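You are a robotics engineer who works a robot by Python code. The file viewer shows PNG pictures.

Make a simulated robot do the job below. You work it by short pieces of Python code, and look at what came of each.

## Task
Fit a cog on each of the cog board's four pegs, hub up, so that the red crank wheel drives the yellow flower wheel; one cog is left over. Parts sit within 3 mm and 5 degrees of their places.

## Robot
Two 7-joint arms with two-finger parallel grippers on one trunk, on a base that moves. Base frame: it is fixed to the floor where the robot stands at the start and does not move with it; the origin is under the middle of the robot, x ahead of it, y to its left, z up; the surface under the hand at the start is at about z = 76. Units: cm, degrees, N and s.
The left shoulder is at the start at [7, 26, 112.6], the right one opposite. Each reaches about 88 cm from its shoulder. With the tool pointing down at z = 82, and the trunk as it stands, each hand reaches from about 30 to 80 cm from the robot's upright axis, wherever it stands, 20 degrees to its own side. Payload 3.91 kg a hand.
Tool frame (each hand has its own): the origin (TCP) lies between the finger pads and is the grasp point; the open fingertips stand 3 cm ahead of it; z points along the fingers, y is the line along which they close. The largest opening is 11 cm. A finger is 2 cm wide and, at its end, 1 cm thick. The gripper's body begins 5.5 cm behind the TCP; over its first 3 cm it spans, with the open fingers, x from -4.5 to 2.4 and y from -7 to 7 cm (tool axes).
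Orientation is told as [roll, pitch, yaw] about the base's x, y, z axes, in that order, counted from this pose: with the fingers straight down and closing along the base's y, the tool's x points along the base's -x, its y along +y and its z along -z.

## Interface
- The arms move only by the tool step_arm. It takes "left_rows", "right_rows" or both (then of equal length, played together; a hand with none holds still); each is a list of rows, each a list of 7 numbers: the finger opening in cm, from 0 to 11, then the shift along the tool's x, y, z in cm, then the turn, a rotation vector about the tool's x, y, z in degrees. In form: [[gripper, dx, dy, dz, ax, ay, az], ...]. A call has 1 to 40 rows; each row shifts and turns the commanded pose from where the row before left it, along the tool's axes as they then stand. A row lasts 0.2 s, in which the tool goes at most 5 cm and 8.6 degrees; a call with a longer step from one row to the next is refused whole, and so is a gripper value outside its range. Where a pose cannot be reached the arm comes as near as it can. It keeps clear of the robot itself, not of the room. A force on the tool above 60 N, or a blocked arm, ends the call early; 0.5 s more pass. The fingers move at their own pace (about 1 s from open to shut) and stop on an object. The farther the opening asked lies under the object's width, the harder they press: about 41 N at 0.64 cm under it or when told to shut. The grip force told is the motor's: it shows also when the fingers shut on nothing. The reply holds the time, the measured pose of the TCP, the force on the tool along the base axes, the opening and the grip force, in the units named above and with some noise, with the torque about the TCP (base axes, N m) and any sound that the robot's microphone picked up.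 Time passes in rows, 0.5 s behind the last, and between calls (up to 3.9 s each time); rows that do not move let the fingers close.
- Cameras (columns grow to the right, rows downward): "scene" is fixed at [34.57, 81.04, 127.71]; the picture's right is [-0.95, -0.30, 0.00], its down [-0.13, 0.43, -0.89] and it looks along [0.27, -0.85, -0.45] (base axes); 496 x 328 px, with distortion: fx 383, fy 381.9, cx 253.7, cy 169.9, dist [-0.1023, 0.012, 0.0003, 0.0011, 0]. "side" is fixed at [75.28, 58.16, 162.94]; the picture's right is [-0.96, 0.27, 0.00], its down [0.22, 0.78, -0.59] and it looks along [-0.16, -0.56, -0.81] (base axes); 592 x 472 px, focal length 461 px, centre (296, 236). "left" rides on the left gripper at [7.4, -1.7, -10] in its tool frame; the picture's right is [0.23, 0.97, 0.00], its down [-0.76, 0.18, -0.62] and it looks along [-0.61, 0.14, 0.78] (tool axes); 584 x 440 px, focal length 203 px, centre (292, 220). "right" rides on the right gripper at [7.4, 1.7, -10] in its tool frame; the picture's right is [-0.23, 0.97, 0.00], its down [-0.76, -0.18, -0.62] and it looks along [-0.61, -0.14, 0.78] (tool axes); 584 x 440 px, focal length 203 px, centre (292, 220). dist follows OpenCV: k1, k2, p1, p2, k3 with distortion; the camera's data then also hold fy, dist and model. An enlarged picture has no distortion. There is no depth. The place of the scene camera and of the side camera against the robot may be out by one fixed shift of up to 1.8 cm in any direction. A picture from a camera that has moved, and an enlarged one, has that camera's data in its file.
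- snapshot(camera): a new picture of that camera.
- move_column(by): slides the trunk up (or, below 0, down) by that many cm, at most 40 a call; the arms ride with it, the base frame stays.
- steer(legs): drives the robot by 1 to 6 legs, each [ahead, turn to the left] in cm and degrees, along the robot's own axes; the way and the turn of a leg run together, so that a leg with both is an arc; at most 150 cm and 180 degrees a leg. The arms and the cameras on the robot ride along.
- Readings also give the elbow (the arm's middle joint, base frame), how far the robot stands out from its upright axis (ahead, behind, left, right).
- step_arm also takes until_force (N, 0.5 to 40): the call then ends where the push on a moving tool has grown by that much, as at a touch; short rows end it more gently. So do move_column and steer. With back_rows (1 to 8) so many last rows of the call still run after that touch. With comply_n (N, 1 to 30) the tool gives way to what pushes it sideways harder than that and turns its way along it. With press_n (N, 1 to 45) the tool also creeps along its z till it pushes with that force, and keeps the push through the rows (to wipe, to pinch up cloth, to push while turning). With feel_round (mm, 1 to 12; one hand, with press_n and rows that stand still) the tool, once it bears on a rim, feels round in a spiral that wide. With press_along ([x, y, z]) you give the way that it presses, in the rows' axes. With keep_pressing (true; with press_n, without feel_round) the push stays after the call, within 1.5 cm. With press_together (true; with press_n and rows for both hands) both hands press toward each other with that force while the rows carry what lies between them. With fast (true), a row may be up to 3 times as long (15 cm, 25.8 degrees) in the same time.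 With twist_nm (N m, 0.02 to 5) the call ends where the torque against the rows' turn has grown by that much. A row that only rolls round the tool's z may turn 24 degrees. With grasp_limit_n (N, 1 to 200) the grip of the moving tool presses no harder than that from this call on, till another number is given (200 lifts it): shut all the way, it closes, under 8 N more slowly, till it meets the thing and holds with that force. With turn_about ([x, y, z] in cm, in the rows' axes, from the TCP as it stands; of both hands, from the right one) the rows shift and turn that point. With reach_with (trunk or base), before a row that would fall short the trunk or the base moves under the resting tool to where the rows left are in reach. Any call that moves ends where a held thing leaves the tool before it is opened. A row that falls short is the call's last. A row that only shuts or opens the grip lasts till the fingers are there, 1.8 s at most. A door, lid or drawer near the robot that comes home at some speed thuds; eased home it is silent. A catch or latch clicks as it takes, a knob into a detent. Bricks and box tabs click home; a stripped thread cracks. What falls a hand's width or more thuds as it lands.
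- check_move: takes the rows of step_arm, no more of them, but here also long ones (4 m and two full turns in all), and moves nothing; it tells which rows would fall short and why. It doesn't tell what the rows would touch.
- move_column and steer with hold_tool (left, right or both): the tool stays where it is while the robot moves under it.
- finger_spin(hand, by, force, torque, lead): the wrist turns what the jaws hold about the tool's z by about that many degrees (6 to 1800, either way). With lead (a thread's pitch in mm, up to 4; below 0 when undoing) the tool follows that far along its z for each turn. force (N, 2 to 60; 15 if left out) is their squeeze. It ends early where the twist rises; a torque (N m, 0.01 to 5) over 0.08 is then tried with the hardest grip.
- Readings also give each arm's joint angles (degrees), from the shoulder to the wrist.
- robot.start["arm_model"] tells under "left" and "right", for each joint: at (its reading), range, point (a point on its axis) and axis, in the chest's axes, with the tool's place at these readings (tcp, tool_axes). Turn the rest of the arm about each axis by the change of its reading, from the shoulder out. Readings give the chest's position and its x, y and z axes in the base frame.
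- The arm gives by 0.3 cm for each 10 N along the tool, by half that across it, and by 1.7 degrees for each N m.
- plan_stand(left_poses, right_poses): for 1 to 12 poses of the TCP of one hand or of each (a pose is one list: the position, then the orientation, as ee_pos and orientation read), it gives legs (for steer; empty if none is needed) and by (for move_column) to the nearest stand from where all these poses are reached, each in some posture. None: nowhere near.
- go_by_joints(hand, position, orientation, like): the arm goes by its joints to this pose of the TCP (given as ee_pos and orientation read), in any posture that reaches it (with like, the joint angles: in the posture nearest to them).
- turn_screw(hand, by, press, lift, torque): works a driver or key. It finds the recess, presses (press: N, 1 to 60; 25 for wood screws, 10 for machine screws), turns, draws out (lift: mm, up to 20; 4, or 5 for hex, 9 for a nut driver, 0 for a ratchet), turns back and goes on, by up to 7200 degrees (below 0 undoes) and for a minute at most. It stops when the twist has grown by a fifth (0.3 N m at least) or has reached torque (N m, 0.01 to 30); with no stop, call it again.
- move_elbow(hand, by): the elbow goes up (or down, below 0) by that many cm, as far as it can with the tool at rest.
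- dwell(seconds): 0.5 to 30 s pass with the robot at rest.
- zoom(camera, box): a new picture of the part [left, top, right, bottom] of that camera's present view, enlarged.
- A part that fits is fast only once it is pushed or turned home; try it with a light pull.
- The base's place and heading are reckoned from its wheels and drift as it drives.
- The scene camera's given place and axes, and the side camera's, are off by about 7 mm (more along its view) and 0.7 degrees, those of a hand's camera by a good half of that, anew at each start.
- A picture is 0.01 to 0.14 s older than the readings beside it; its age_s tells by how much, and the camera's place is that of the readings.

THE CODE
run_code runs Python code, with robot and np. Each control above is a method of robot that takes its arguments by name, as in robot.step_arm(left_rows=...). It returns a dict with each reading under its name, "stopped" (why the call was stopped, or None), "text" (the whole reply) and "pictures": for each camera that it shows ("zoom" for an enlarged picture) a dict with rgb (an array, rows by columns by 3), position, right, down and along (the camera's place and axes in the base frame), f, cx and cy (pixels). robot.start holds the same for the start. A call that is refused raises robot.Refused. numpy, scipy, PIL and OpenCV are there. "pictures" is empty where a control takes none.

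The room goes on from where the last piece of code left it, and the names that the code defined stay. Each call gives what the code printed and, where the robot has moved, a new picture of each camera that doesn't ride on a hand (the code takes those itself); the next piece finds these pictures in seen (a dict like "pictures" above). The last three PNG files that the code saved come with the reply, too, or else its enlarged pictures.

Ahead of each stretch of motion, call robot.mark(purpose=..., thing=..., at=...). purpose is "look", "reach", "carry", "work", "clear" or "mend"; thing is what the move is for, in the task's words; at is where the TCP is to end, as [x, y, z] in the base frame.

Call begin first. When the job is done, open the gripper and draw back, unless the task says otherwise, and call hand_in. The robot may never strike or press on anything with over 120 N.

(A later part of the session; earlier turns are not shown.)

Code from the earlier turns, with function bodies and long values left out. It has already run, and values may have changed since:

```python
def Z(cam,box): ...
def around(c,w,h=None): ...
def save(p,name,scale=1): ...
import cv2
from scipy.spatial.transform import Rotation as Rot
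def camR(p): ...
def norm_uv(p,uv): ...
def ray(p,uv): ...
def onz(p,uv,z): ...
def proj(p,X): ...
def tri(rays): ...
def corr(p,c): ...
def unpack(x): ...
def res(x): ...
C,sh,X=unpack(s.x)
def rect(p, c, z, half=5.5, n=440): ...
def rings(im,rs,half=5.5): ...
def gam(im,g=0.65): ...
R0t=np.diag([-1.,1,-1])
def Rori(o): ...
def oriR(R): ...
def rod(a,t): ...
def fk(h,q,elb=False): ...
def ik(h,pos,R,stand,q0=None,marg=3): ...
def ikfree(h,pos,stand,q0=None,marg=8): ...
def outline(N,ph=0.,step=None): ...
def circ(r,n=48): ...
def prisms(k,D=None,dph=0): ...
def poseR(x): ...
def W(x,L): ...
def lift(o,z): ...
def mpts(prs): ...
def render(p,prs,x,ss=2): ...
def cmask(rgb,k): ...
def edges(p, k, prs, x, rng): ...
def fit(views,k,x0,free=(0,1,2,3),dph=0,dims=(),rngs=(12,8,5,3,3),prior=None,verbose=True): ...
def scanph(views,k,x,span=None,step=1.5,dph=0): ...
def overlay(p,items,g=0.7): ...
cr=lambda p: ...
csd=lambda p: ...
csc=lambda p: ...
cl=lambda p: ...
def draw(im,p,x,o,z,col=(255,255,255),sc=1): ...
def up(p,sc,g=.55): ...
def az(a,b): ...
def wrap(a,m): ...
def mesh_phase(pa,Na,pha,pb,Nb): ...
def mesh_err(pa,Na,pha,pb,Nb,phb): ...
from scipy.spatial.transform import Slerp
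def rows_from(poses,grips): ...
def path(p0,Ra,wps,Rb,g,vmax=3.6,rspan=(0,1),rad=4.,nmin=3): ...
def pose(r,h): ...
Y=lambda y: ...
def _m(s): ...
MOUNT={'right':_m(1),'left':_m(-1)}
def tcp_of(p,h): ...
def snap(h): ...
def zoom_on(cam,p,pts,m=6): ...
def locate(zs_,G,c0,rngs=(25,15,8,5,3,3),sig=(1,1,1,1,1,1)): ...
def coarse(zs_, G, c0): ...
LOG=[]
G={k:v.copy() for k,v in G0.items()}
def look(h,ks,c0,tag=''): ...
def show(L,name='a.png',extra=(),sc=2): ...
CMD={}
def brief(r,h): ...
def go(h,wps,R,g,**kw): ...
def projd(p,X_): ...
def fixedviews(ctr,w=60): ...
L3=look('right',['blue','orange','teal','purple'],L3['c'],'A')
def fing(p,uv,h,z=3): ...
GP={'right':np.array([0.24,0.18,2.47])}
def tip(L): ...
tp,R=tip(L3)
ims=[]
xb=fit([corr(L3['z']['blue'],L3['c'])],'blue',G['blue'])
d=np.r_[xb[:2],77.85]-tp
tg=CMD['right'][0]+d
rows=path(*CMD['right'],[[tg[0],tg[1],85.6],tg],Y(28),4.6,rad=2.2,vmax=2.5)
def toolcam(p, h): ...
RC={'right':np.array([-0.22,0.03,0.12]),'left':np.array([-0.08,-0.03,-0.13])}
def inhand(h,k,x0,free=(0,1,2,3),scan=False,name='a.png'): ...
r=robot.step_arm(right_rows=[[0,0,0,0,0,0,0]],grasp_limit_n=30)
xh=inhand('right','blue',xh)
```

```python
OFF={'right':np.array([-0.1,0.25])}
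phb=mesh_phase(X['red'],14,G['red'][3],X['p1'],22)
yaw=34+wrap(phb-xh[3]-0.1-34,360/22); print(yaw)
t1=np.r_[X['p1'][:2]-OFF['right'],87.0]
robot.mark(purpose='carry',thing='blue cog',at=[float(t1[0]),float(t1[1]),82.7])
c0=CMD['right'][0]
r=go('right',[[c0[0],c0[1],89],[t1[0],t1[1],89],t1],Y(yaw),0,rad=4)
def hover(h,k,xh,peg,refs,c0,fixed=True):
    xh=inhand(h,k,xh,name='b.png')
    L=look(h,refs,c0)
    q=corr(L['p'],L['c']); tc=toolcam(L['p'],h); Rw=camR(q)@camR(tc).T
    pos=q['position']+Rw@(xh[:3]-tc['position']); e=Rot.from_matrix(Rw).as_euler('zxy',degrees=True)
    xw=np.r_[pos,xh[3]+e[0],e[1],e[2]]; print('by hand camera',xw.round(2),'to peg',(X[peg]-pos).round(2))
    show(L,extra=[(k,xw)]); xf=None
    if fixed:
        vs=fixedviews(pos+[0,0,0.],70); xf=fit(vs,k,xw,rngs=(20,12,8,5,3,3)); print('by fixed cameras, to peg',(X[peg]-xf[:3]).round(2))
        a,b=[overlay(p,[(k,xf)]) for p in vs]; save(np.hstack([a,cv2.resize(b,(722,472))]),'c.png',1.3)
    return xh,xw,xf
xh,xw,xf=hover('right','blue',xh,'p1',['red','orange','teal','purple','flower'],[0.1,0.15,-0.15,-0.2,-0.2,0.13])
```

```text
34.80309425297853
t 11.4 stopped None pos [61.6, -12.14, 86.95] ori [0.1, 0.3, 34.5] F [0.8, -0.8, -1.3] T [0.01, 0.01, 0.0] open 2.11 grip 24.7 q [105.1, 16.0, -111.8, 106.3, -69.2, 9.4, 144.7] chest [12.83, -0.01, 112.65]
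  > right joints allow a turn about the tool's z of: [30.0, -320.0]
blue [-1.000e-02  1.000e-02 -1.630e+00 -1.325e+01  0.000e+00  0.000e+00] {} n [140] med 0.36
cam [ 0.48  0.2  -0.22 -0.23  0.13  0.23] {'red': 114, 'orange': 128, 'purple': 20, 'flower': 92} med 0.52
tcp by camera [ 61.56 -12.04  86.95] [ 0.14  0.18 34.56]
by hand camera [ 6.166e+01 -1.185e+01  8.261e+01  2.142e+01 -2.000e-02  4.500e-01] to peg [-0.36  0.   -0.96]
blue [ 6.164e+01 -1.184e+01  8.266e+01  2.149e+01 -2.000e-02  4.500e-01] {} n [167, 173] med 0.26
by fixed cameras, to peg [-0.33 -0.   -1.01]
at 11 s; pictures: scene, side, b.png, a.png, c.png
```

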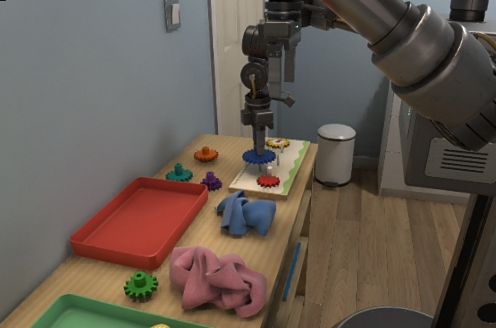

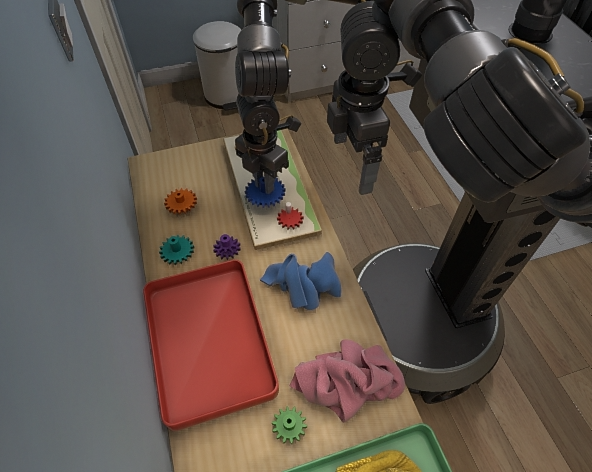

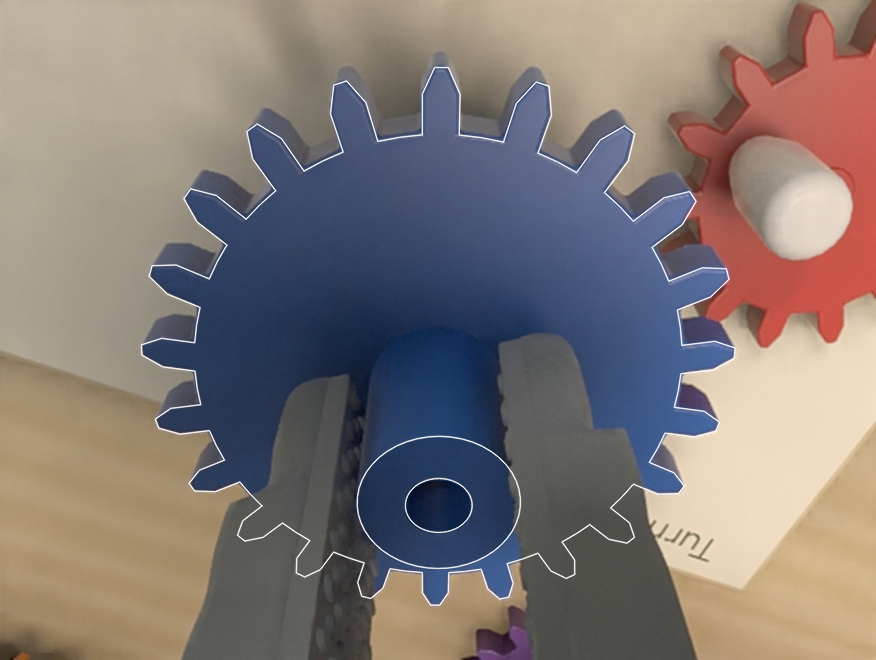

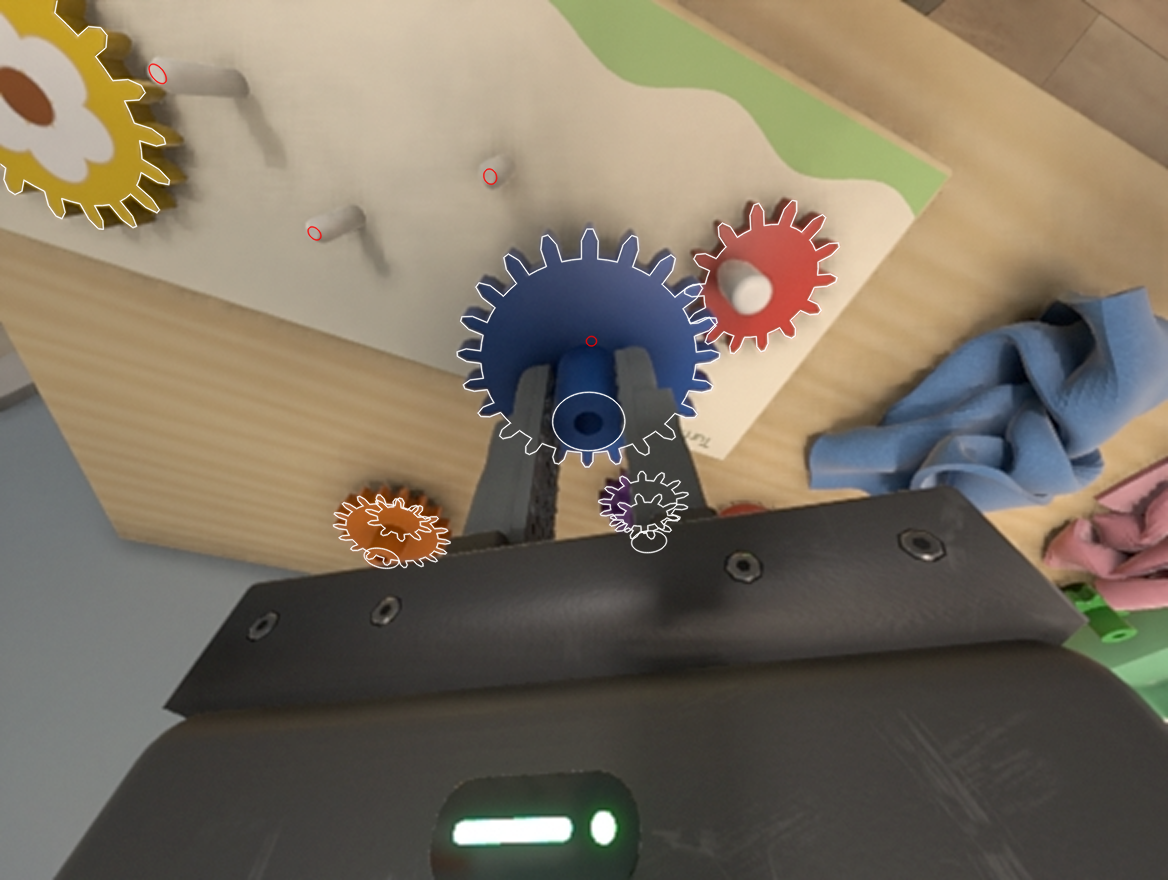

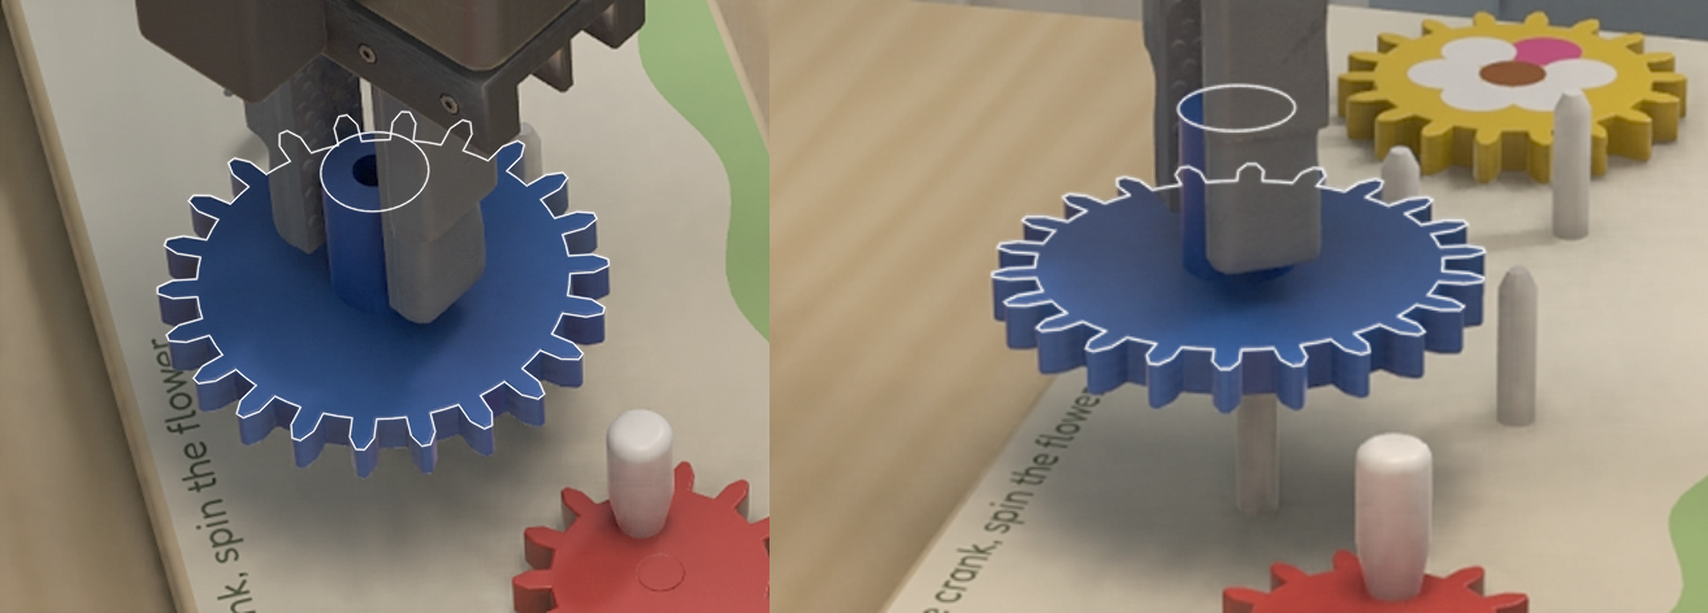

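```python
np.set_printoptions(suppress=True)
def insert(h,dxy,dyaw,drop,first=0.5,f=6,Rn=None):
    p0,Ra=CMD[h]; Rb=Rot.from_euler('z',dyaw,degrees=True).as_matrix()@Ra if Rn is None else Rn
    sl=Slerp([0,1],Rot.from_matrix([Ra,Rb]))
    poses=[(p0,Ra),(p0+np.r_[np.array(dxy)*.6,-first*.3],sl(.6).as_matrix()),(p0+np.r_[dxy,-first*.7],Rb)]
    z=first*.7
    while z<drop-1e-6:
        z=min(drop,z+(0.3 if z<1.3 else 0.4 if z<drop-0.9 else 0.15)); poses.append((p0+np.r_[dxy,-z],Rb))
    r=robot.step_arm(**{h+'_rows':rows_from(poses,[0]*40)},until_force=f); CMD[h]=poses[-1]; brief(r,h); return r
r=insert('right',[-0.34,0],0.2,4.35)
xh,xw,xf=hover('right','blue',xh,'p1',['red','orange','purple','flower'],LOG[-1]['c'])
```

```text
t 15.0 stopped None pos [61.45, -12.13, 82.72] ori [0.1, 0.1, 34.9] F [1.6, 0.2, 0.8] T [-0.03, -0.06, 0.03] open 2.11 grip 24.8 q [100.2, 15.4, -113.4, 105.2, -67.6, 4.5, 143.5] chest [12.82, -0.02, 112.65]
  > right joints allow a turn about the tool's z of: [30.0, -320.0]
blue [ -0.01   0.01  -1.63 -13.25   0.     0.  ] {} n [136] med 0.37
cam [ 0.52  0.15 -0.1  -0.2  -0.07  0.16] {'red': 131, 'orange': 50, 'flower': 43} med 0.47
tcp by camera [ 61.11 -12.    82.61] [ 0.17  0.29 35.12]
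by hand camera [ 61.31 -11.86  78.41  21.91  -0.04   0.37] to peg [-0.    0.02  3.24]
blue [ 61.26 -11.84  78.46  21.98  -0.04   0.37] {} n [130, 130] med 0.26
by fixed cameras, to peg [ 0.05 -0.01  3.19]
at 15 s; pictures: scene, side, b.png, a.png, c.png
```

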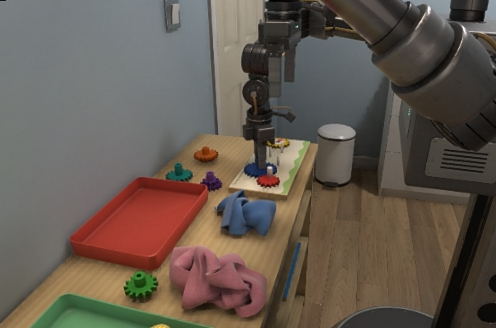

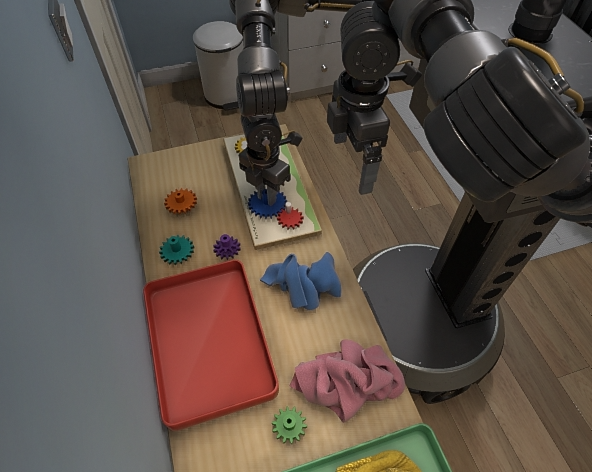

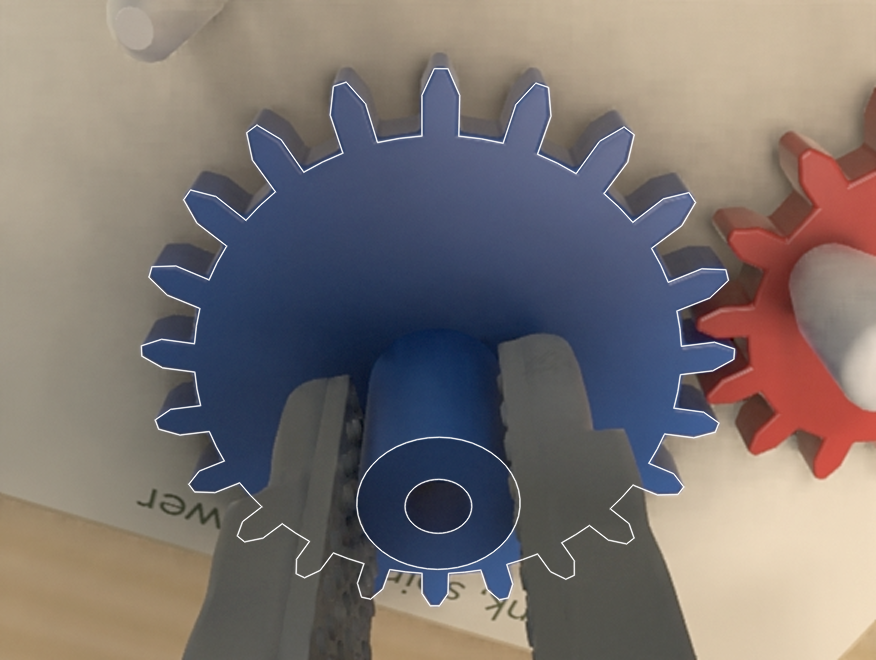

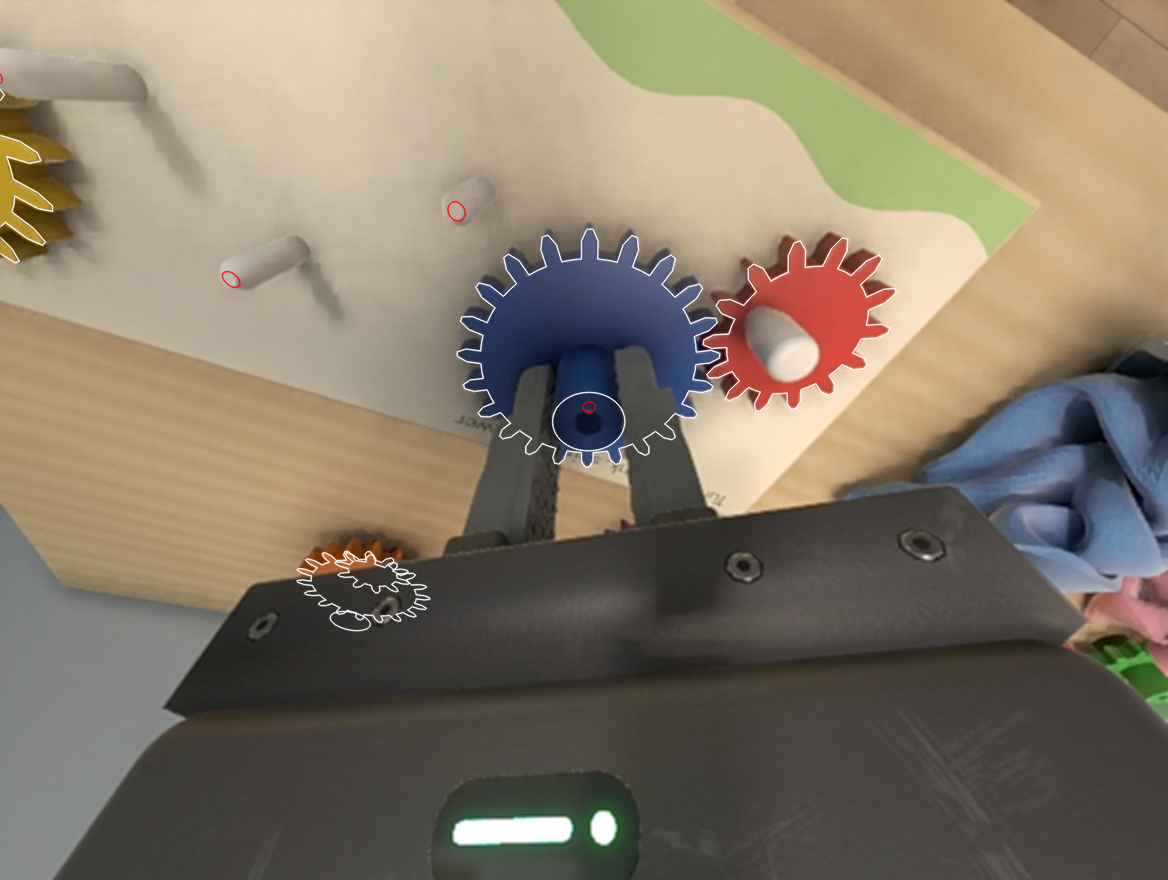

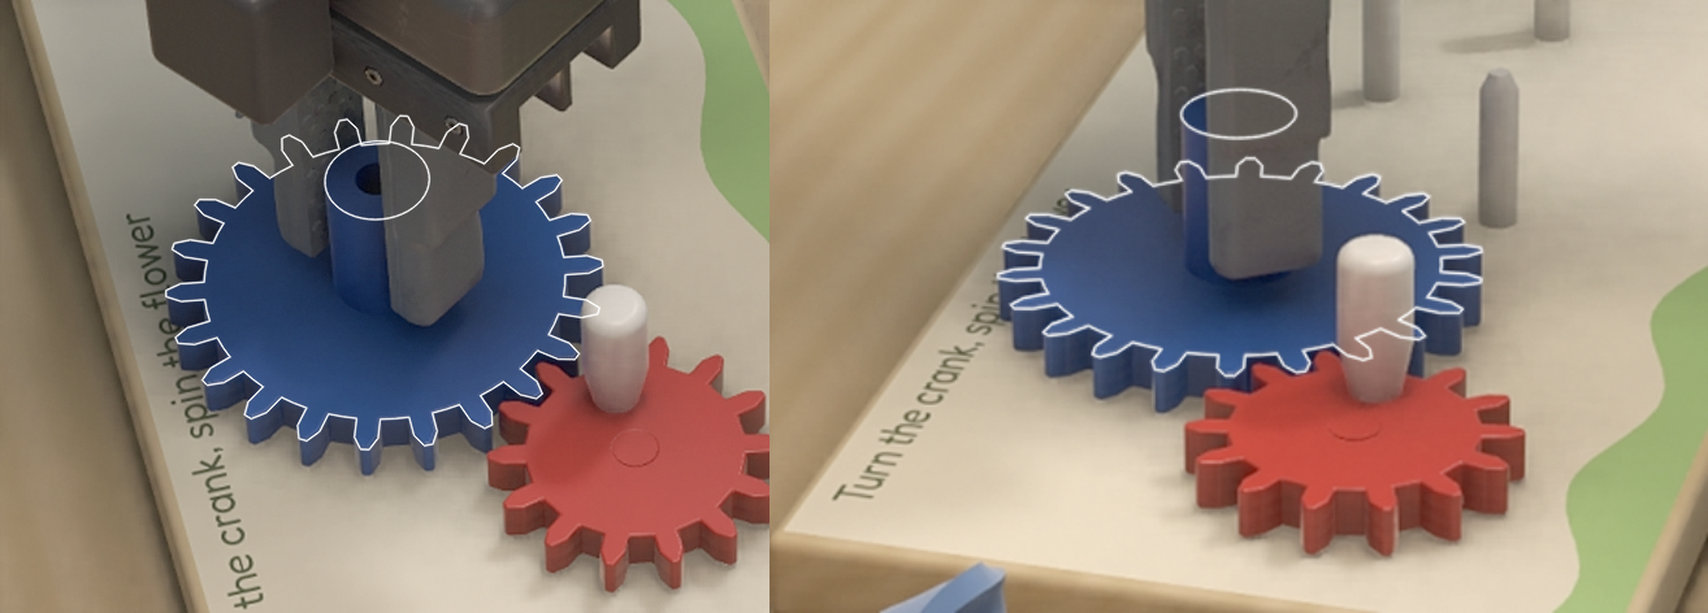

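```python
def release(h,k,up_=4.2,g=4.2):
    p0,Ra=CMD[h]; e=p0+[0,0,up_]
    robot.mark(purpose='clear',thing=k+' cog',at=[float(v) for v in e])
    rows=[[g,0,0,0,0,0,0]]+path(p0,Ra,[e],Ra,g)
    r=robot.step_arm(**{h+'_rows':rows}); CMD[h]=(e,Ra); brief(r,h); return r
G['blue']=np.r_[xf[:4],0,0]
release('right','blue')
OFF['right']=np.array([0.2,0.27])
to=np.r_[G['orange'][:2]-OFF['right'],84.8]
robot.mark(purpose='reach',thing='orange cog',at=[float(to[0]),float(to[1]),81.5])
r=go('right',[[to[0],to[1],87.5],to],Y(20),4.2,rad=4)
for k in ['blue','red','orange','purple','flower']:
    x=fit(fixedviews(G[k][:3]+[0,0,1.5]),k,G[k]); print('   moved',(x-G[k]).round(2))
    if k=='blue': G[k]=x
xh=inhand('right','orange',[0,0,-5.7,118.25-20.2,0,0])
```

```text
t 16.8 stopped None pos [61.23, -12.02, 86.83] ori [0.1, 0.2, 35.2] F [-0.4, -0.3, 0.0] T [0.0, -0.02, 0.0] open 4.21 grip 0.1 q [105.1, 16.0, -111.7, 107.3, -69.1, 9.0, 145.1] chest [12.84, -0.03, 112.63]
  > right joints allow a turn about the tool's z of: [30.0, -320.0]
t 19.2 stopped None pos [81.04, -19.05, 84.58] ori [0.1, 0.0, 20.0] F [-0.5, -0.9, 0.3] T [-0.01, 0.0, -0.01] open 4.21 grip 0.0 q [97.6, 2.7, -128.8, 42.4, -67.8, 33.1, 113.6] chest [12.65, -0.08, 112.71]
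  > right joints allow a turn about the tool's z of: [80.0, -300.0]
blue [ 61.27 -11.83  78.47  22.07   0.     0.  ] {} n [151, 157] med 0.47
   moved [0.01 0.01 0.01 0.1  0.   0.  ]
red [57.33 -5.8  78.51 13.26  0.    0.  ] {} n [141, 107] med 0.28
   moved [-0.01  0.02  0.02  0.02  0.    0.  ]
orange [ 81.09 -18.68  76.37 118.34   0.     0.  ] {} n [159, 124] med 0.49
   moved [-0.03  0.03 -0.02  0.12  0.    0.  ]
purple [72.97 -3.1  76.42  2.98  0.    0.  ] {} n [115, 104] med 0.27
   moved [-0.01  0.   -0.01  0.    0.    0.  ]
flower [ 61.16 -31.83  78.49  14.75   0.     0.  ] {} n [175, 141] med 0.5
   moved [-0.02 -0.02 -0.02  0.07  0.    0.  ]
orange [ 0.16 -0.   -5.51 98.18  0.    0.  ] {} n [182] med 0.29
at 19 s; pictures: scene, side, a.png
```

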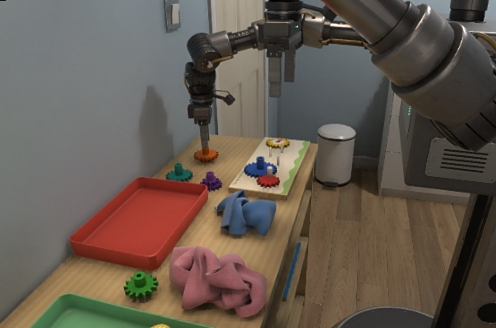

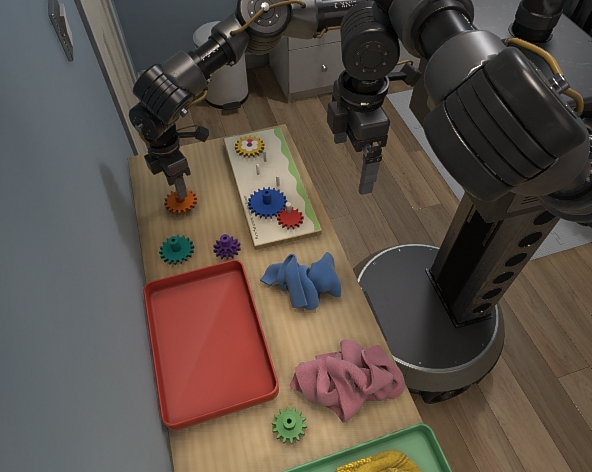

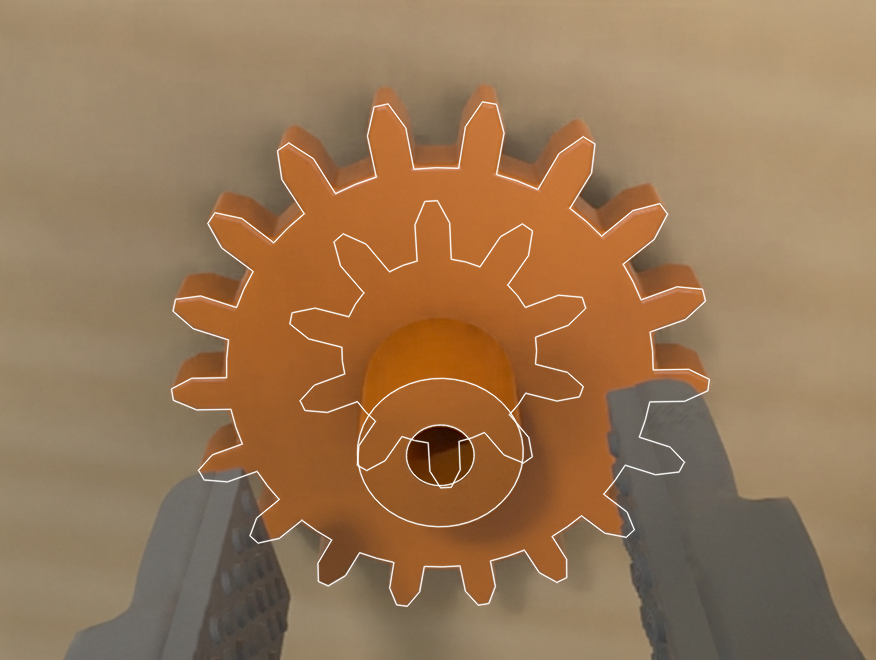

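```python
def grasp(h,k,xh,zt=-2.4,g=4.2):
    p0,Ra=CMD[h]; e=p0+Ra@R0t@np.r_[xh[:2],xh[2]-zt]
    rows=path(p0,Ra,[e],Ra,g,vmax=1.5)+[[g,0,0,0,0,0,0],[0,0,0,0,0,0,0]]
    r=robot.step_arm(**{h+'_rows':rows},grasp_limit_n=30); CMD[h]=(e,Ra); brief(r,h)
    return inhand(h,k,[0,0,zt,xh[3],0,0])
xh=grasp('right','orange',xh)
xt=inhand('right','orange',xh,free=(0,1,2,3,4,5),name='b.png')
```

```text
t 21.8 stopped None pos [81.3, -18.98, 81.56] ori [0.1, 0.0, 20.0] F [-0.5, -0.2, -0.4] T [0.03, 0.04, 0.03] open 2.06 grip 24.6 q [94.1, 1.2, -130.3, 38.3, -65.8, 33.4, 112.9] chest [12.65, -0.07, 112.71]
  > left_mean force: [0.01, 0.03, -0.04]
  > right_mean force: [0.08, -0.07, 0.41]
  > right joints allow a turn about the tool's z of: [80.0, -300.0]
orange [-0.11  0.   -2.54 98.13  0.    0.  ] {} n [167] med 0.27
orange [-0.1   0.   -2.55 98.18  0.11 -0.3 ] {} n [170] med 0.27
at 22 s; pictures: scene, side, a.png, b.png
```

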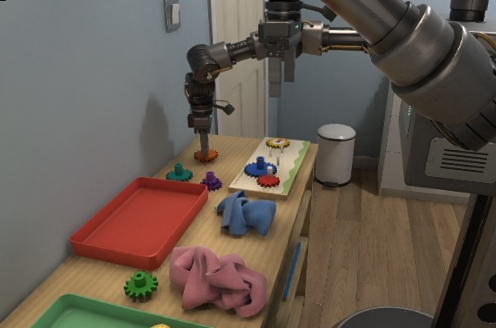

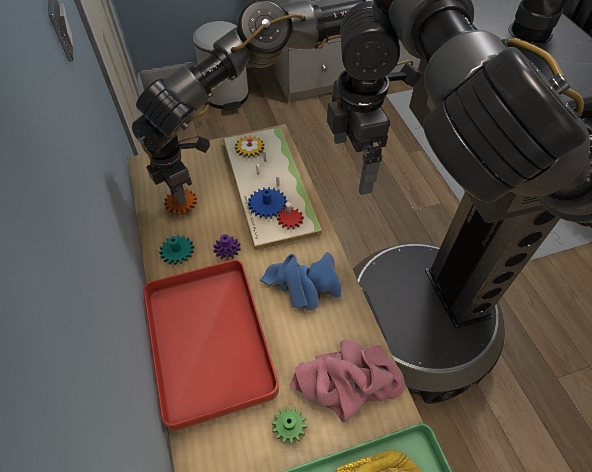

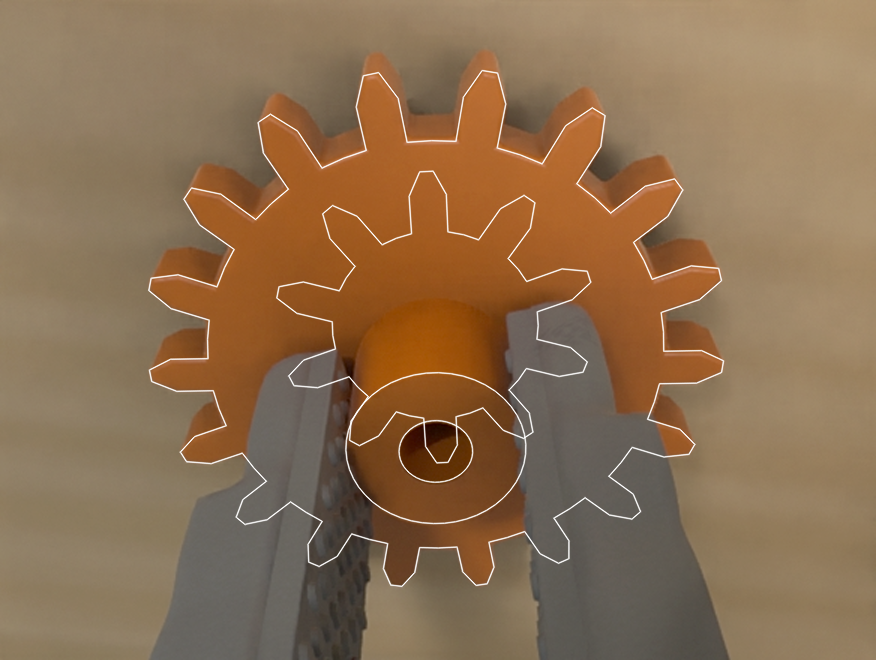

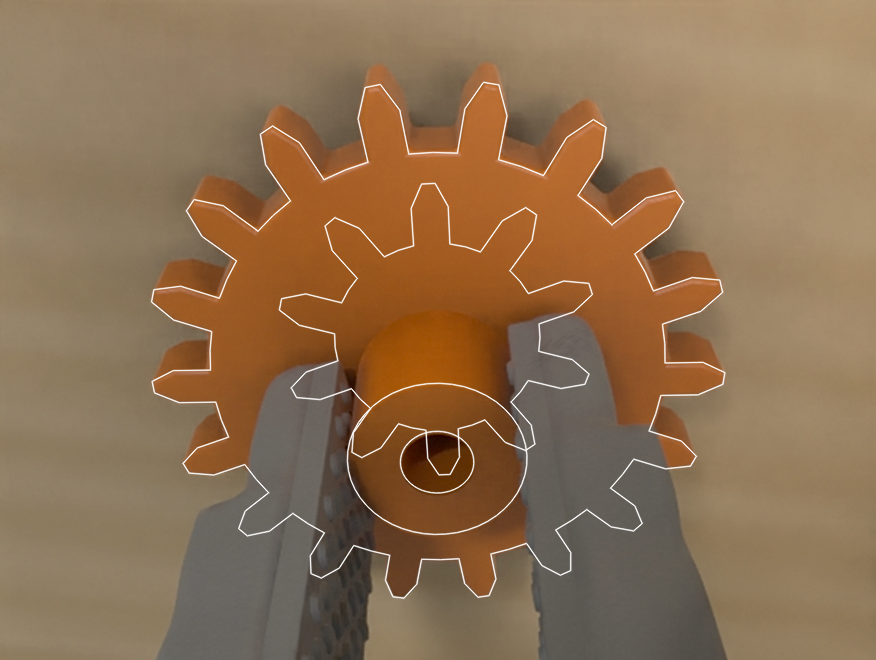

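```python
pho=mesh_phase(G['blue'],22,G['blue'][3],X['p2'],10)
yaw=39+wrap(pho-xh[3]-0.1-39,36); print(yaw)
Rz=lambda a:Rot.from_euler('z',a,degrees=True).as_matrix()
t2=np.r_[X['p2'][:2]-OFF['right']-(Rz(yaw)@xh[:3])[:2],87.9]
robot.mark(purpose='carry',thing='orange cog',at=[float(t2[0]),float(t2[1]),83.6])
c0=CMD['right'][0]
r=go('right',[[c0[0],c0[1],89.9],[t2[0],t2[1],89.9],t2],Y(yaw),0,rad=4,rspan=(0.08,0.95))
xh,xw,xf=hover('right','orange',xh,'p2',['red','blue','teal','purple','flower'],LOG[-1]['c'])
print('phase error',wrap(pho-xw[3],36),wrap(pho-xf[3],36))
```

```text
39.311664435798036
t 25.0 stopped None pos [57.35, -16.88, 87.91] ori [0.0, 0.3, 39.0] F [0.9, -0.2, -0.4] T [-0.02, 0.02, 0.0] open 2.06 grip 24.5 q [106.9, 24.3, -111.0, 120.1, -70.6, 6.7, 145.0] chest [12.66, -0.09, 112.75]
  > right joints allow a turn about the tool's z of: [20.0, -320.0]
orange [ 0.2  -0.05 -2.93 97.9   0.    0.  ] {} n [87] med 1.02
cam [ 0.31  0.38 -0.27 -0.36 -0.39  0.05] {'red': 135, 'blue': 70, 'flower': 191} med 0.72
tcp by camera [ 57.31 -16.94  87.9 ] [-0.03  0.35 39.23]
by hand camera [ 57.58 -16.59  82.26 137.06  -0.41  -0.02] to peg [-0.19 -0.3  -0.63]
orange [ 57.32 -16.79  82.71 137.6   -0.41  -0.02] {} n [121, 131] med 0.32
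by fixed cameras, to peg [ 0.07 -0.1  -1.08]
phase error 0.48090731050433533 -0.05119975581590097
at 25 s; pictures: scene, side, b.png, a.png, c.png
```

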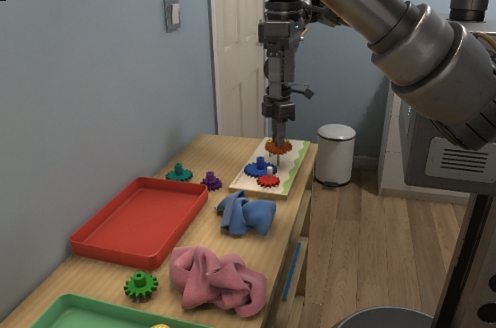

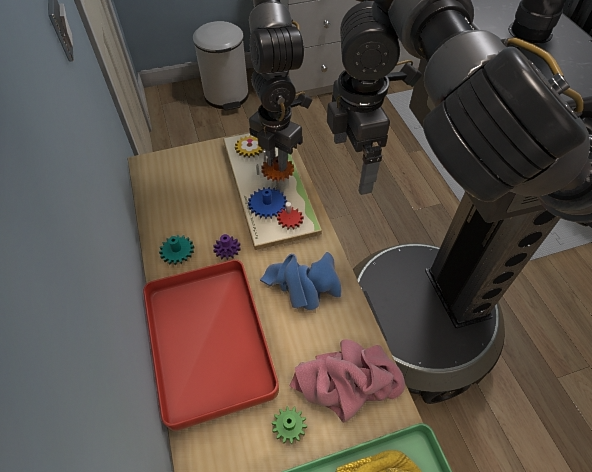

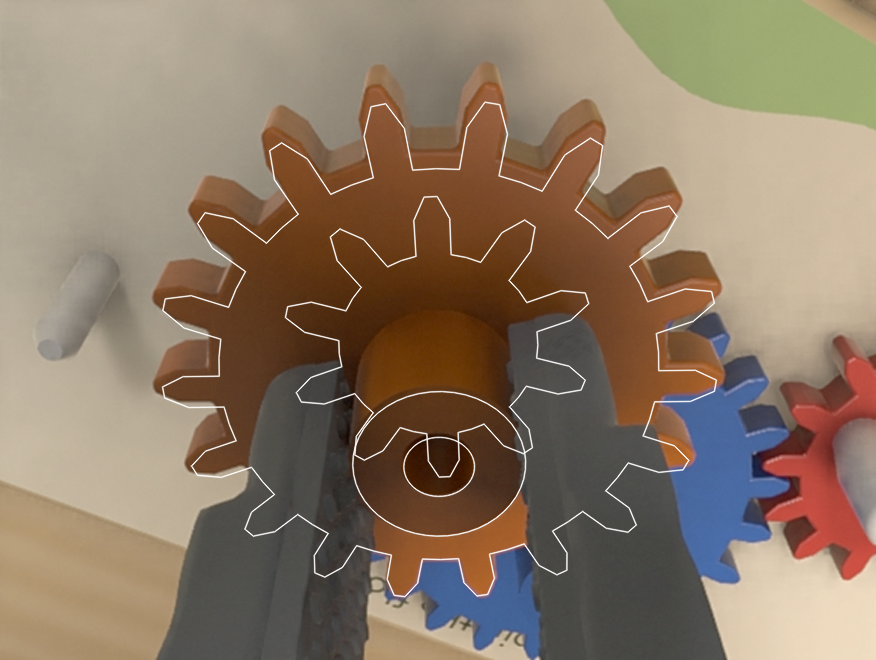

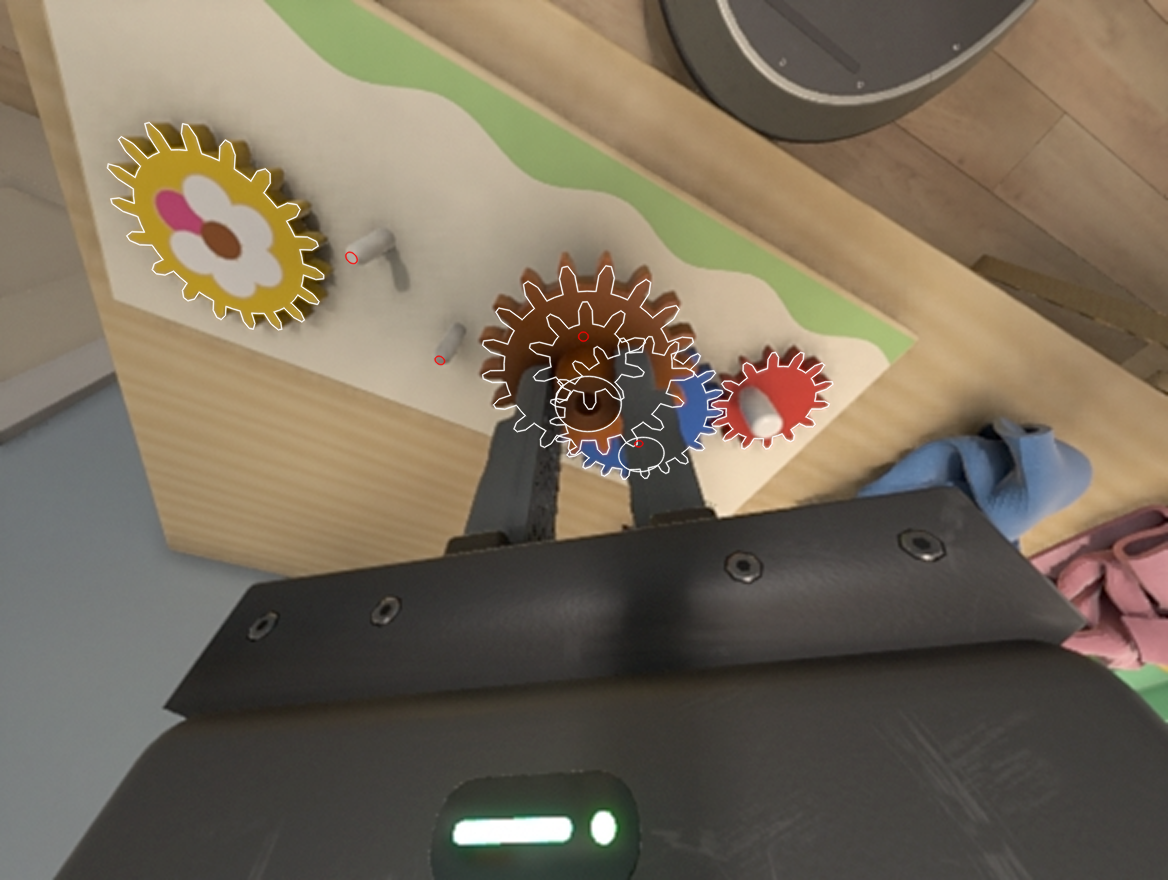

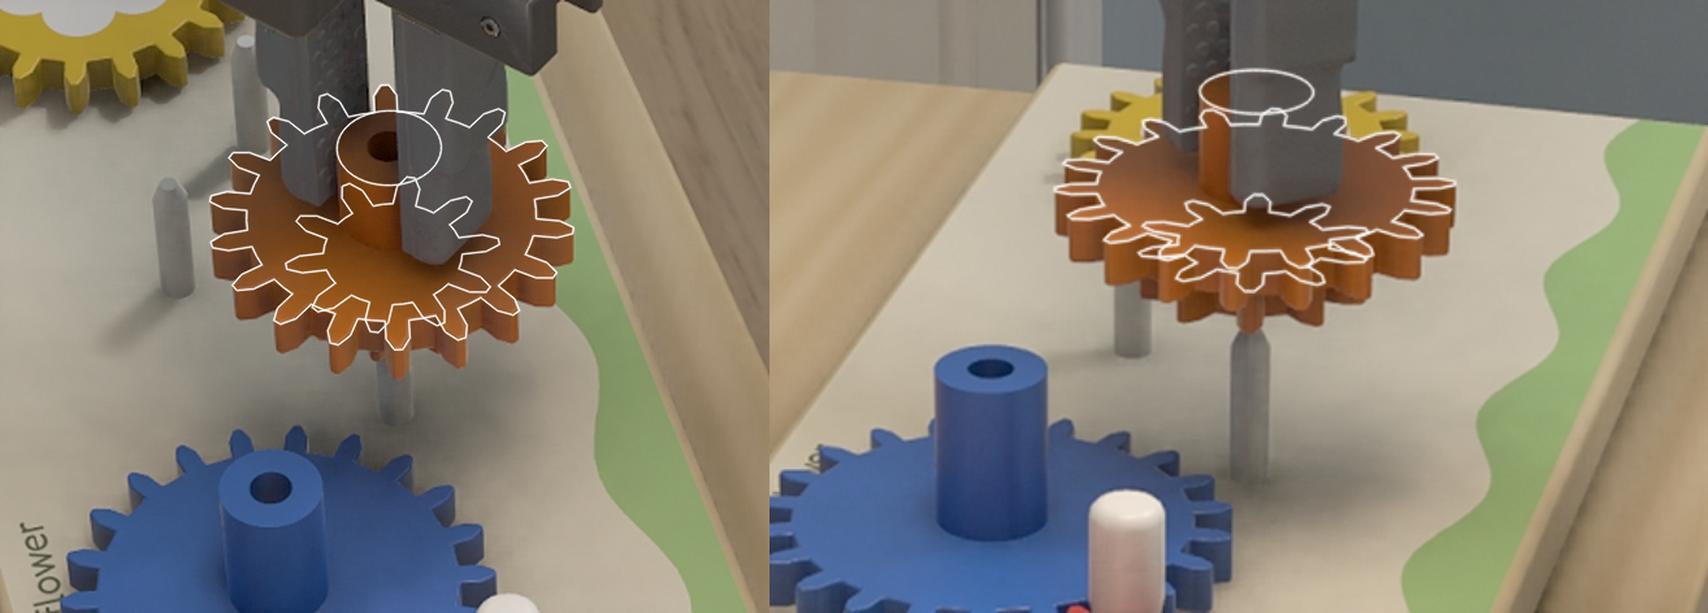

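```python
_cm=cmask
def cmask(rgb,k):
    m=_cm(rgb,k)
    if k=='orange':
        hsv=cv2.cvtColor(cv2.GaussianBlur(rgb.astype(np.float32)/255,(0,0),0.8),cv2.COLOR_RGB2HSV); h,s,v=hsv[...,0],hsv[...,1],hsv[...,2]
        m=m|((h>12)&(h<30)&(s>.42)&(v>.05))
    return m
xh=np.array([-0.11,0,-2.54,98.13,0,0])
xh,xw,xf=hover('right','orange',xh,'p2',['red','blue','flower'],LOG[-1]['c'])
p=fixedviews(xf[:3],42)[1]; im=up(p,2.5); draw(im,p,xf,outline(10),0,sc=2.5); save(im,'c.png')
```

```text
orange [-0.11  0.01 -2.55 98.17  0.    0.  ] {} n [178] med 0.25
cam [ 0.31  0.36 -0.26 -0.33 -0.37  0.06] {'red': 138, 'blue': 71, 'flower': 193} med 0.73
tcp by camera [ 57.31 -16.94  87.9 ] [-0.03  0.35 39.23]
by hand camera [ 57.3  -16.75  82.64 137.35  -0.39  -0.01] to peg [ 0.09 -0.14 -1.01]
orange [ 57.31 -16.78  82.71 137.55  -0.39  -0.01] {} n [156, 142] med 0.26
by fixed cameras, to peg [ 0.07 -0.11 -1.08]
at 25 s; pictures: b.png, a.png, c.png
```

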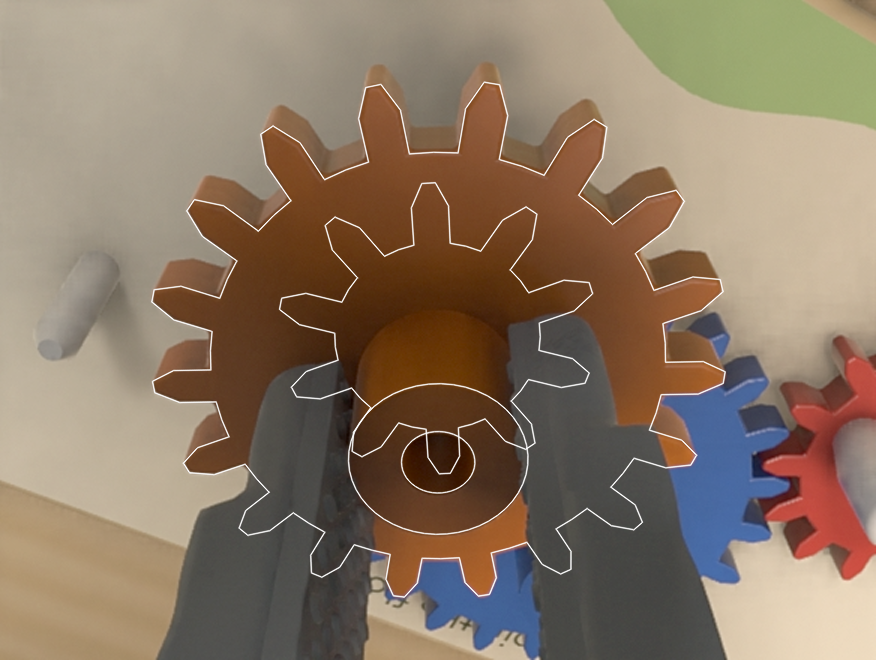

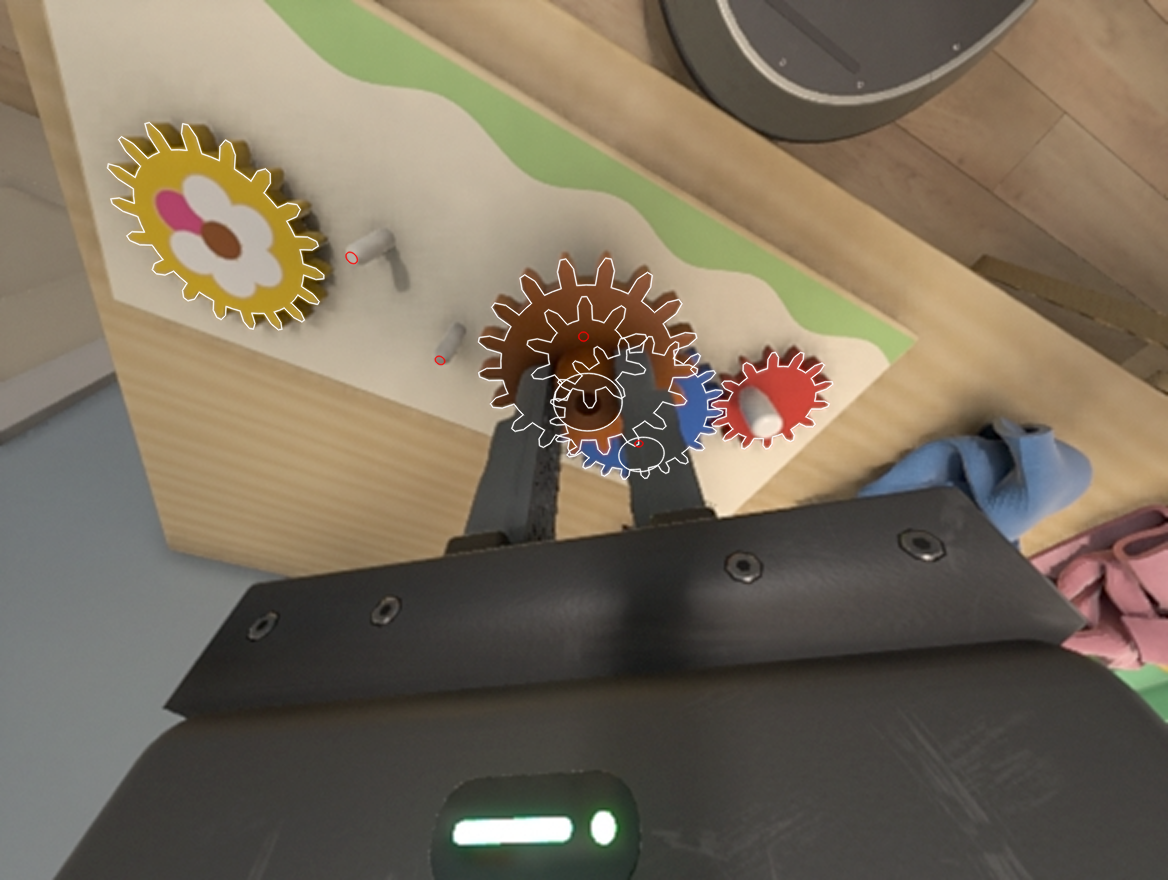

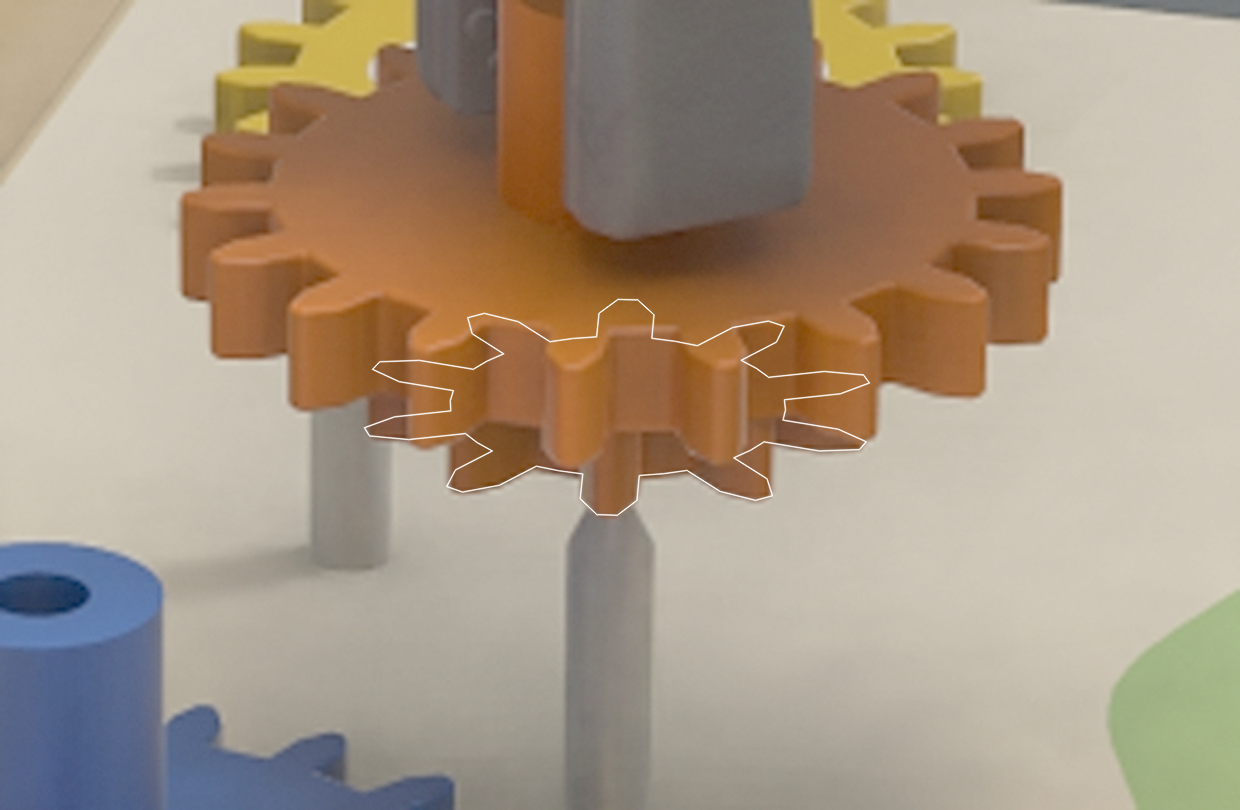

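```python
r=insert('right',[0.07,-0.12],0.0,4.42)
xh,xw,xf=hover('right','orange',xh,'p2',['red','blue','flower'],LOG[-1]['c'])
```

```text
t 28.7 stopped None pos [57.48, -17.2, 83.5] ori [0.0, 0.2, 39.0] F [0.1, -0.5, 2.9] T [0.05, 0.01, -0.03] open 2.06 grip 24.3 q [102.3, 23.7, -114.2, 118.0, -68.0, 1.3, 143.0] chest [12.61, -0.06, 112.71]
  > right joints allow a turn about the tool's z of: [30.0, -320.0]
orange [-0.11  0.01 -2.54 98.21  0.    0.  ] {} n [182] med 0.48
cam [ 0.36  0.29 -0.18 -0.29 -0.42  0.17] {'red': 108, 'blue': 65, 'flower': 160} med 0.74
tcp by camera [ 57.4  -17.07  83.55] [-0.    0.27 39.11]
by hand camera [ 57.44 -16.92  78.39 137.37  -0.27  -0.09] to peg [-0.05  0.03  3.24]
orange [ 57.42 -16.94  78.46 137.57  -0.27  -0.09] {} n [120, 126] med 0.47
by fixed cameras, to peg [-0.03  0.05  3.17]
at 29 s; pictures: scene, side, b.png, a.png, c.png
```

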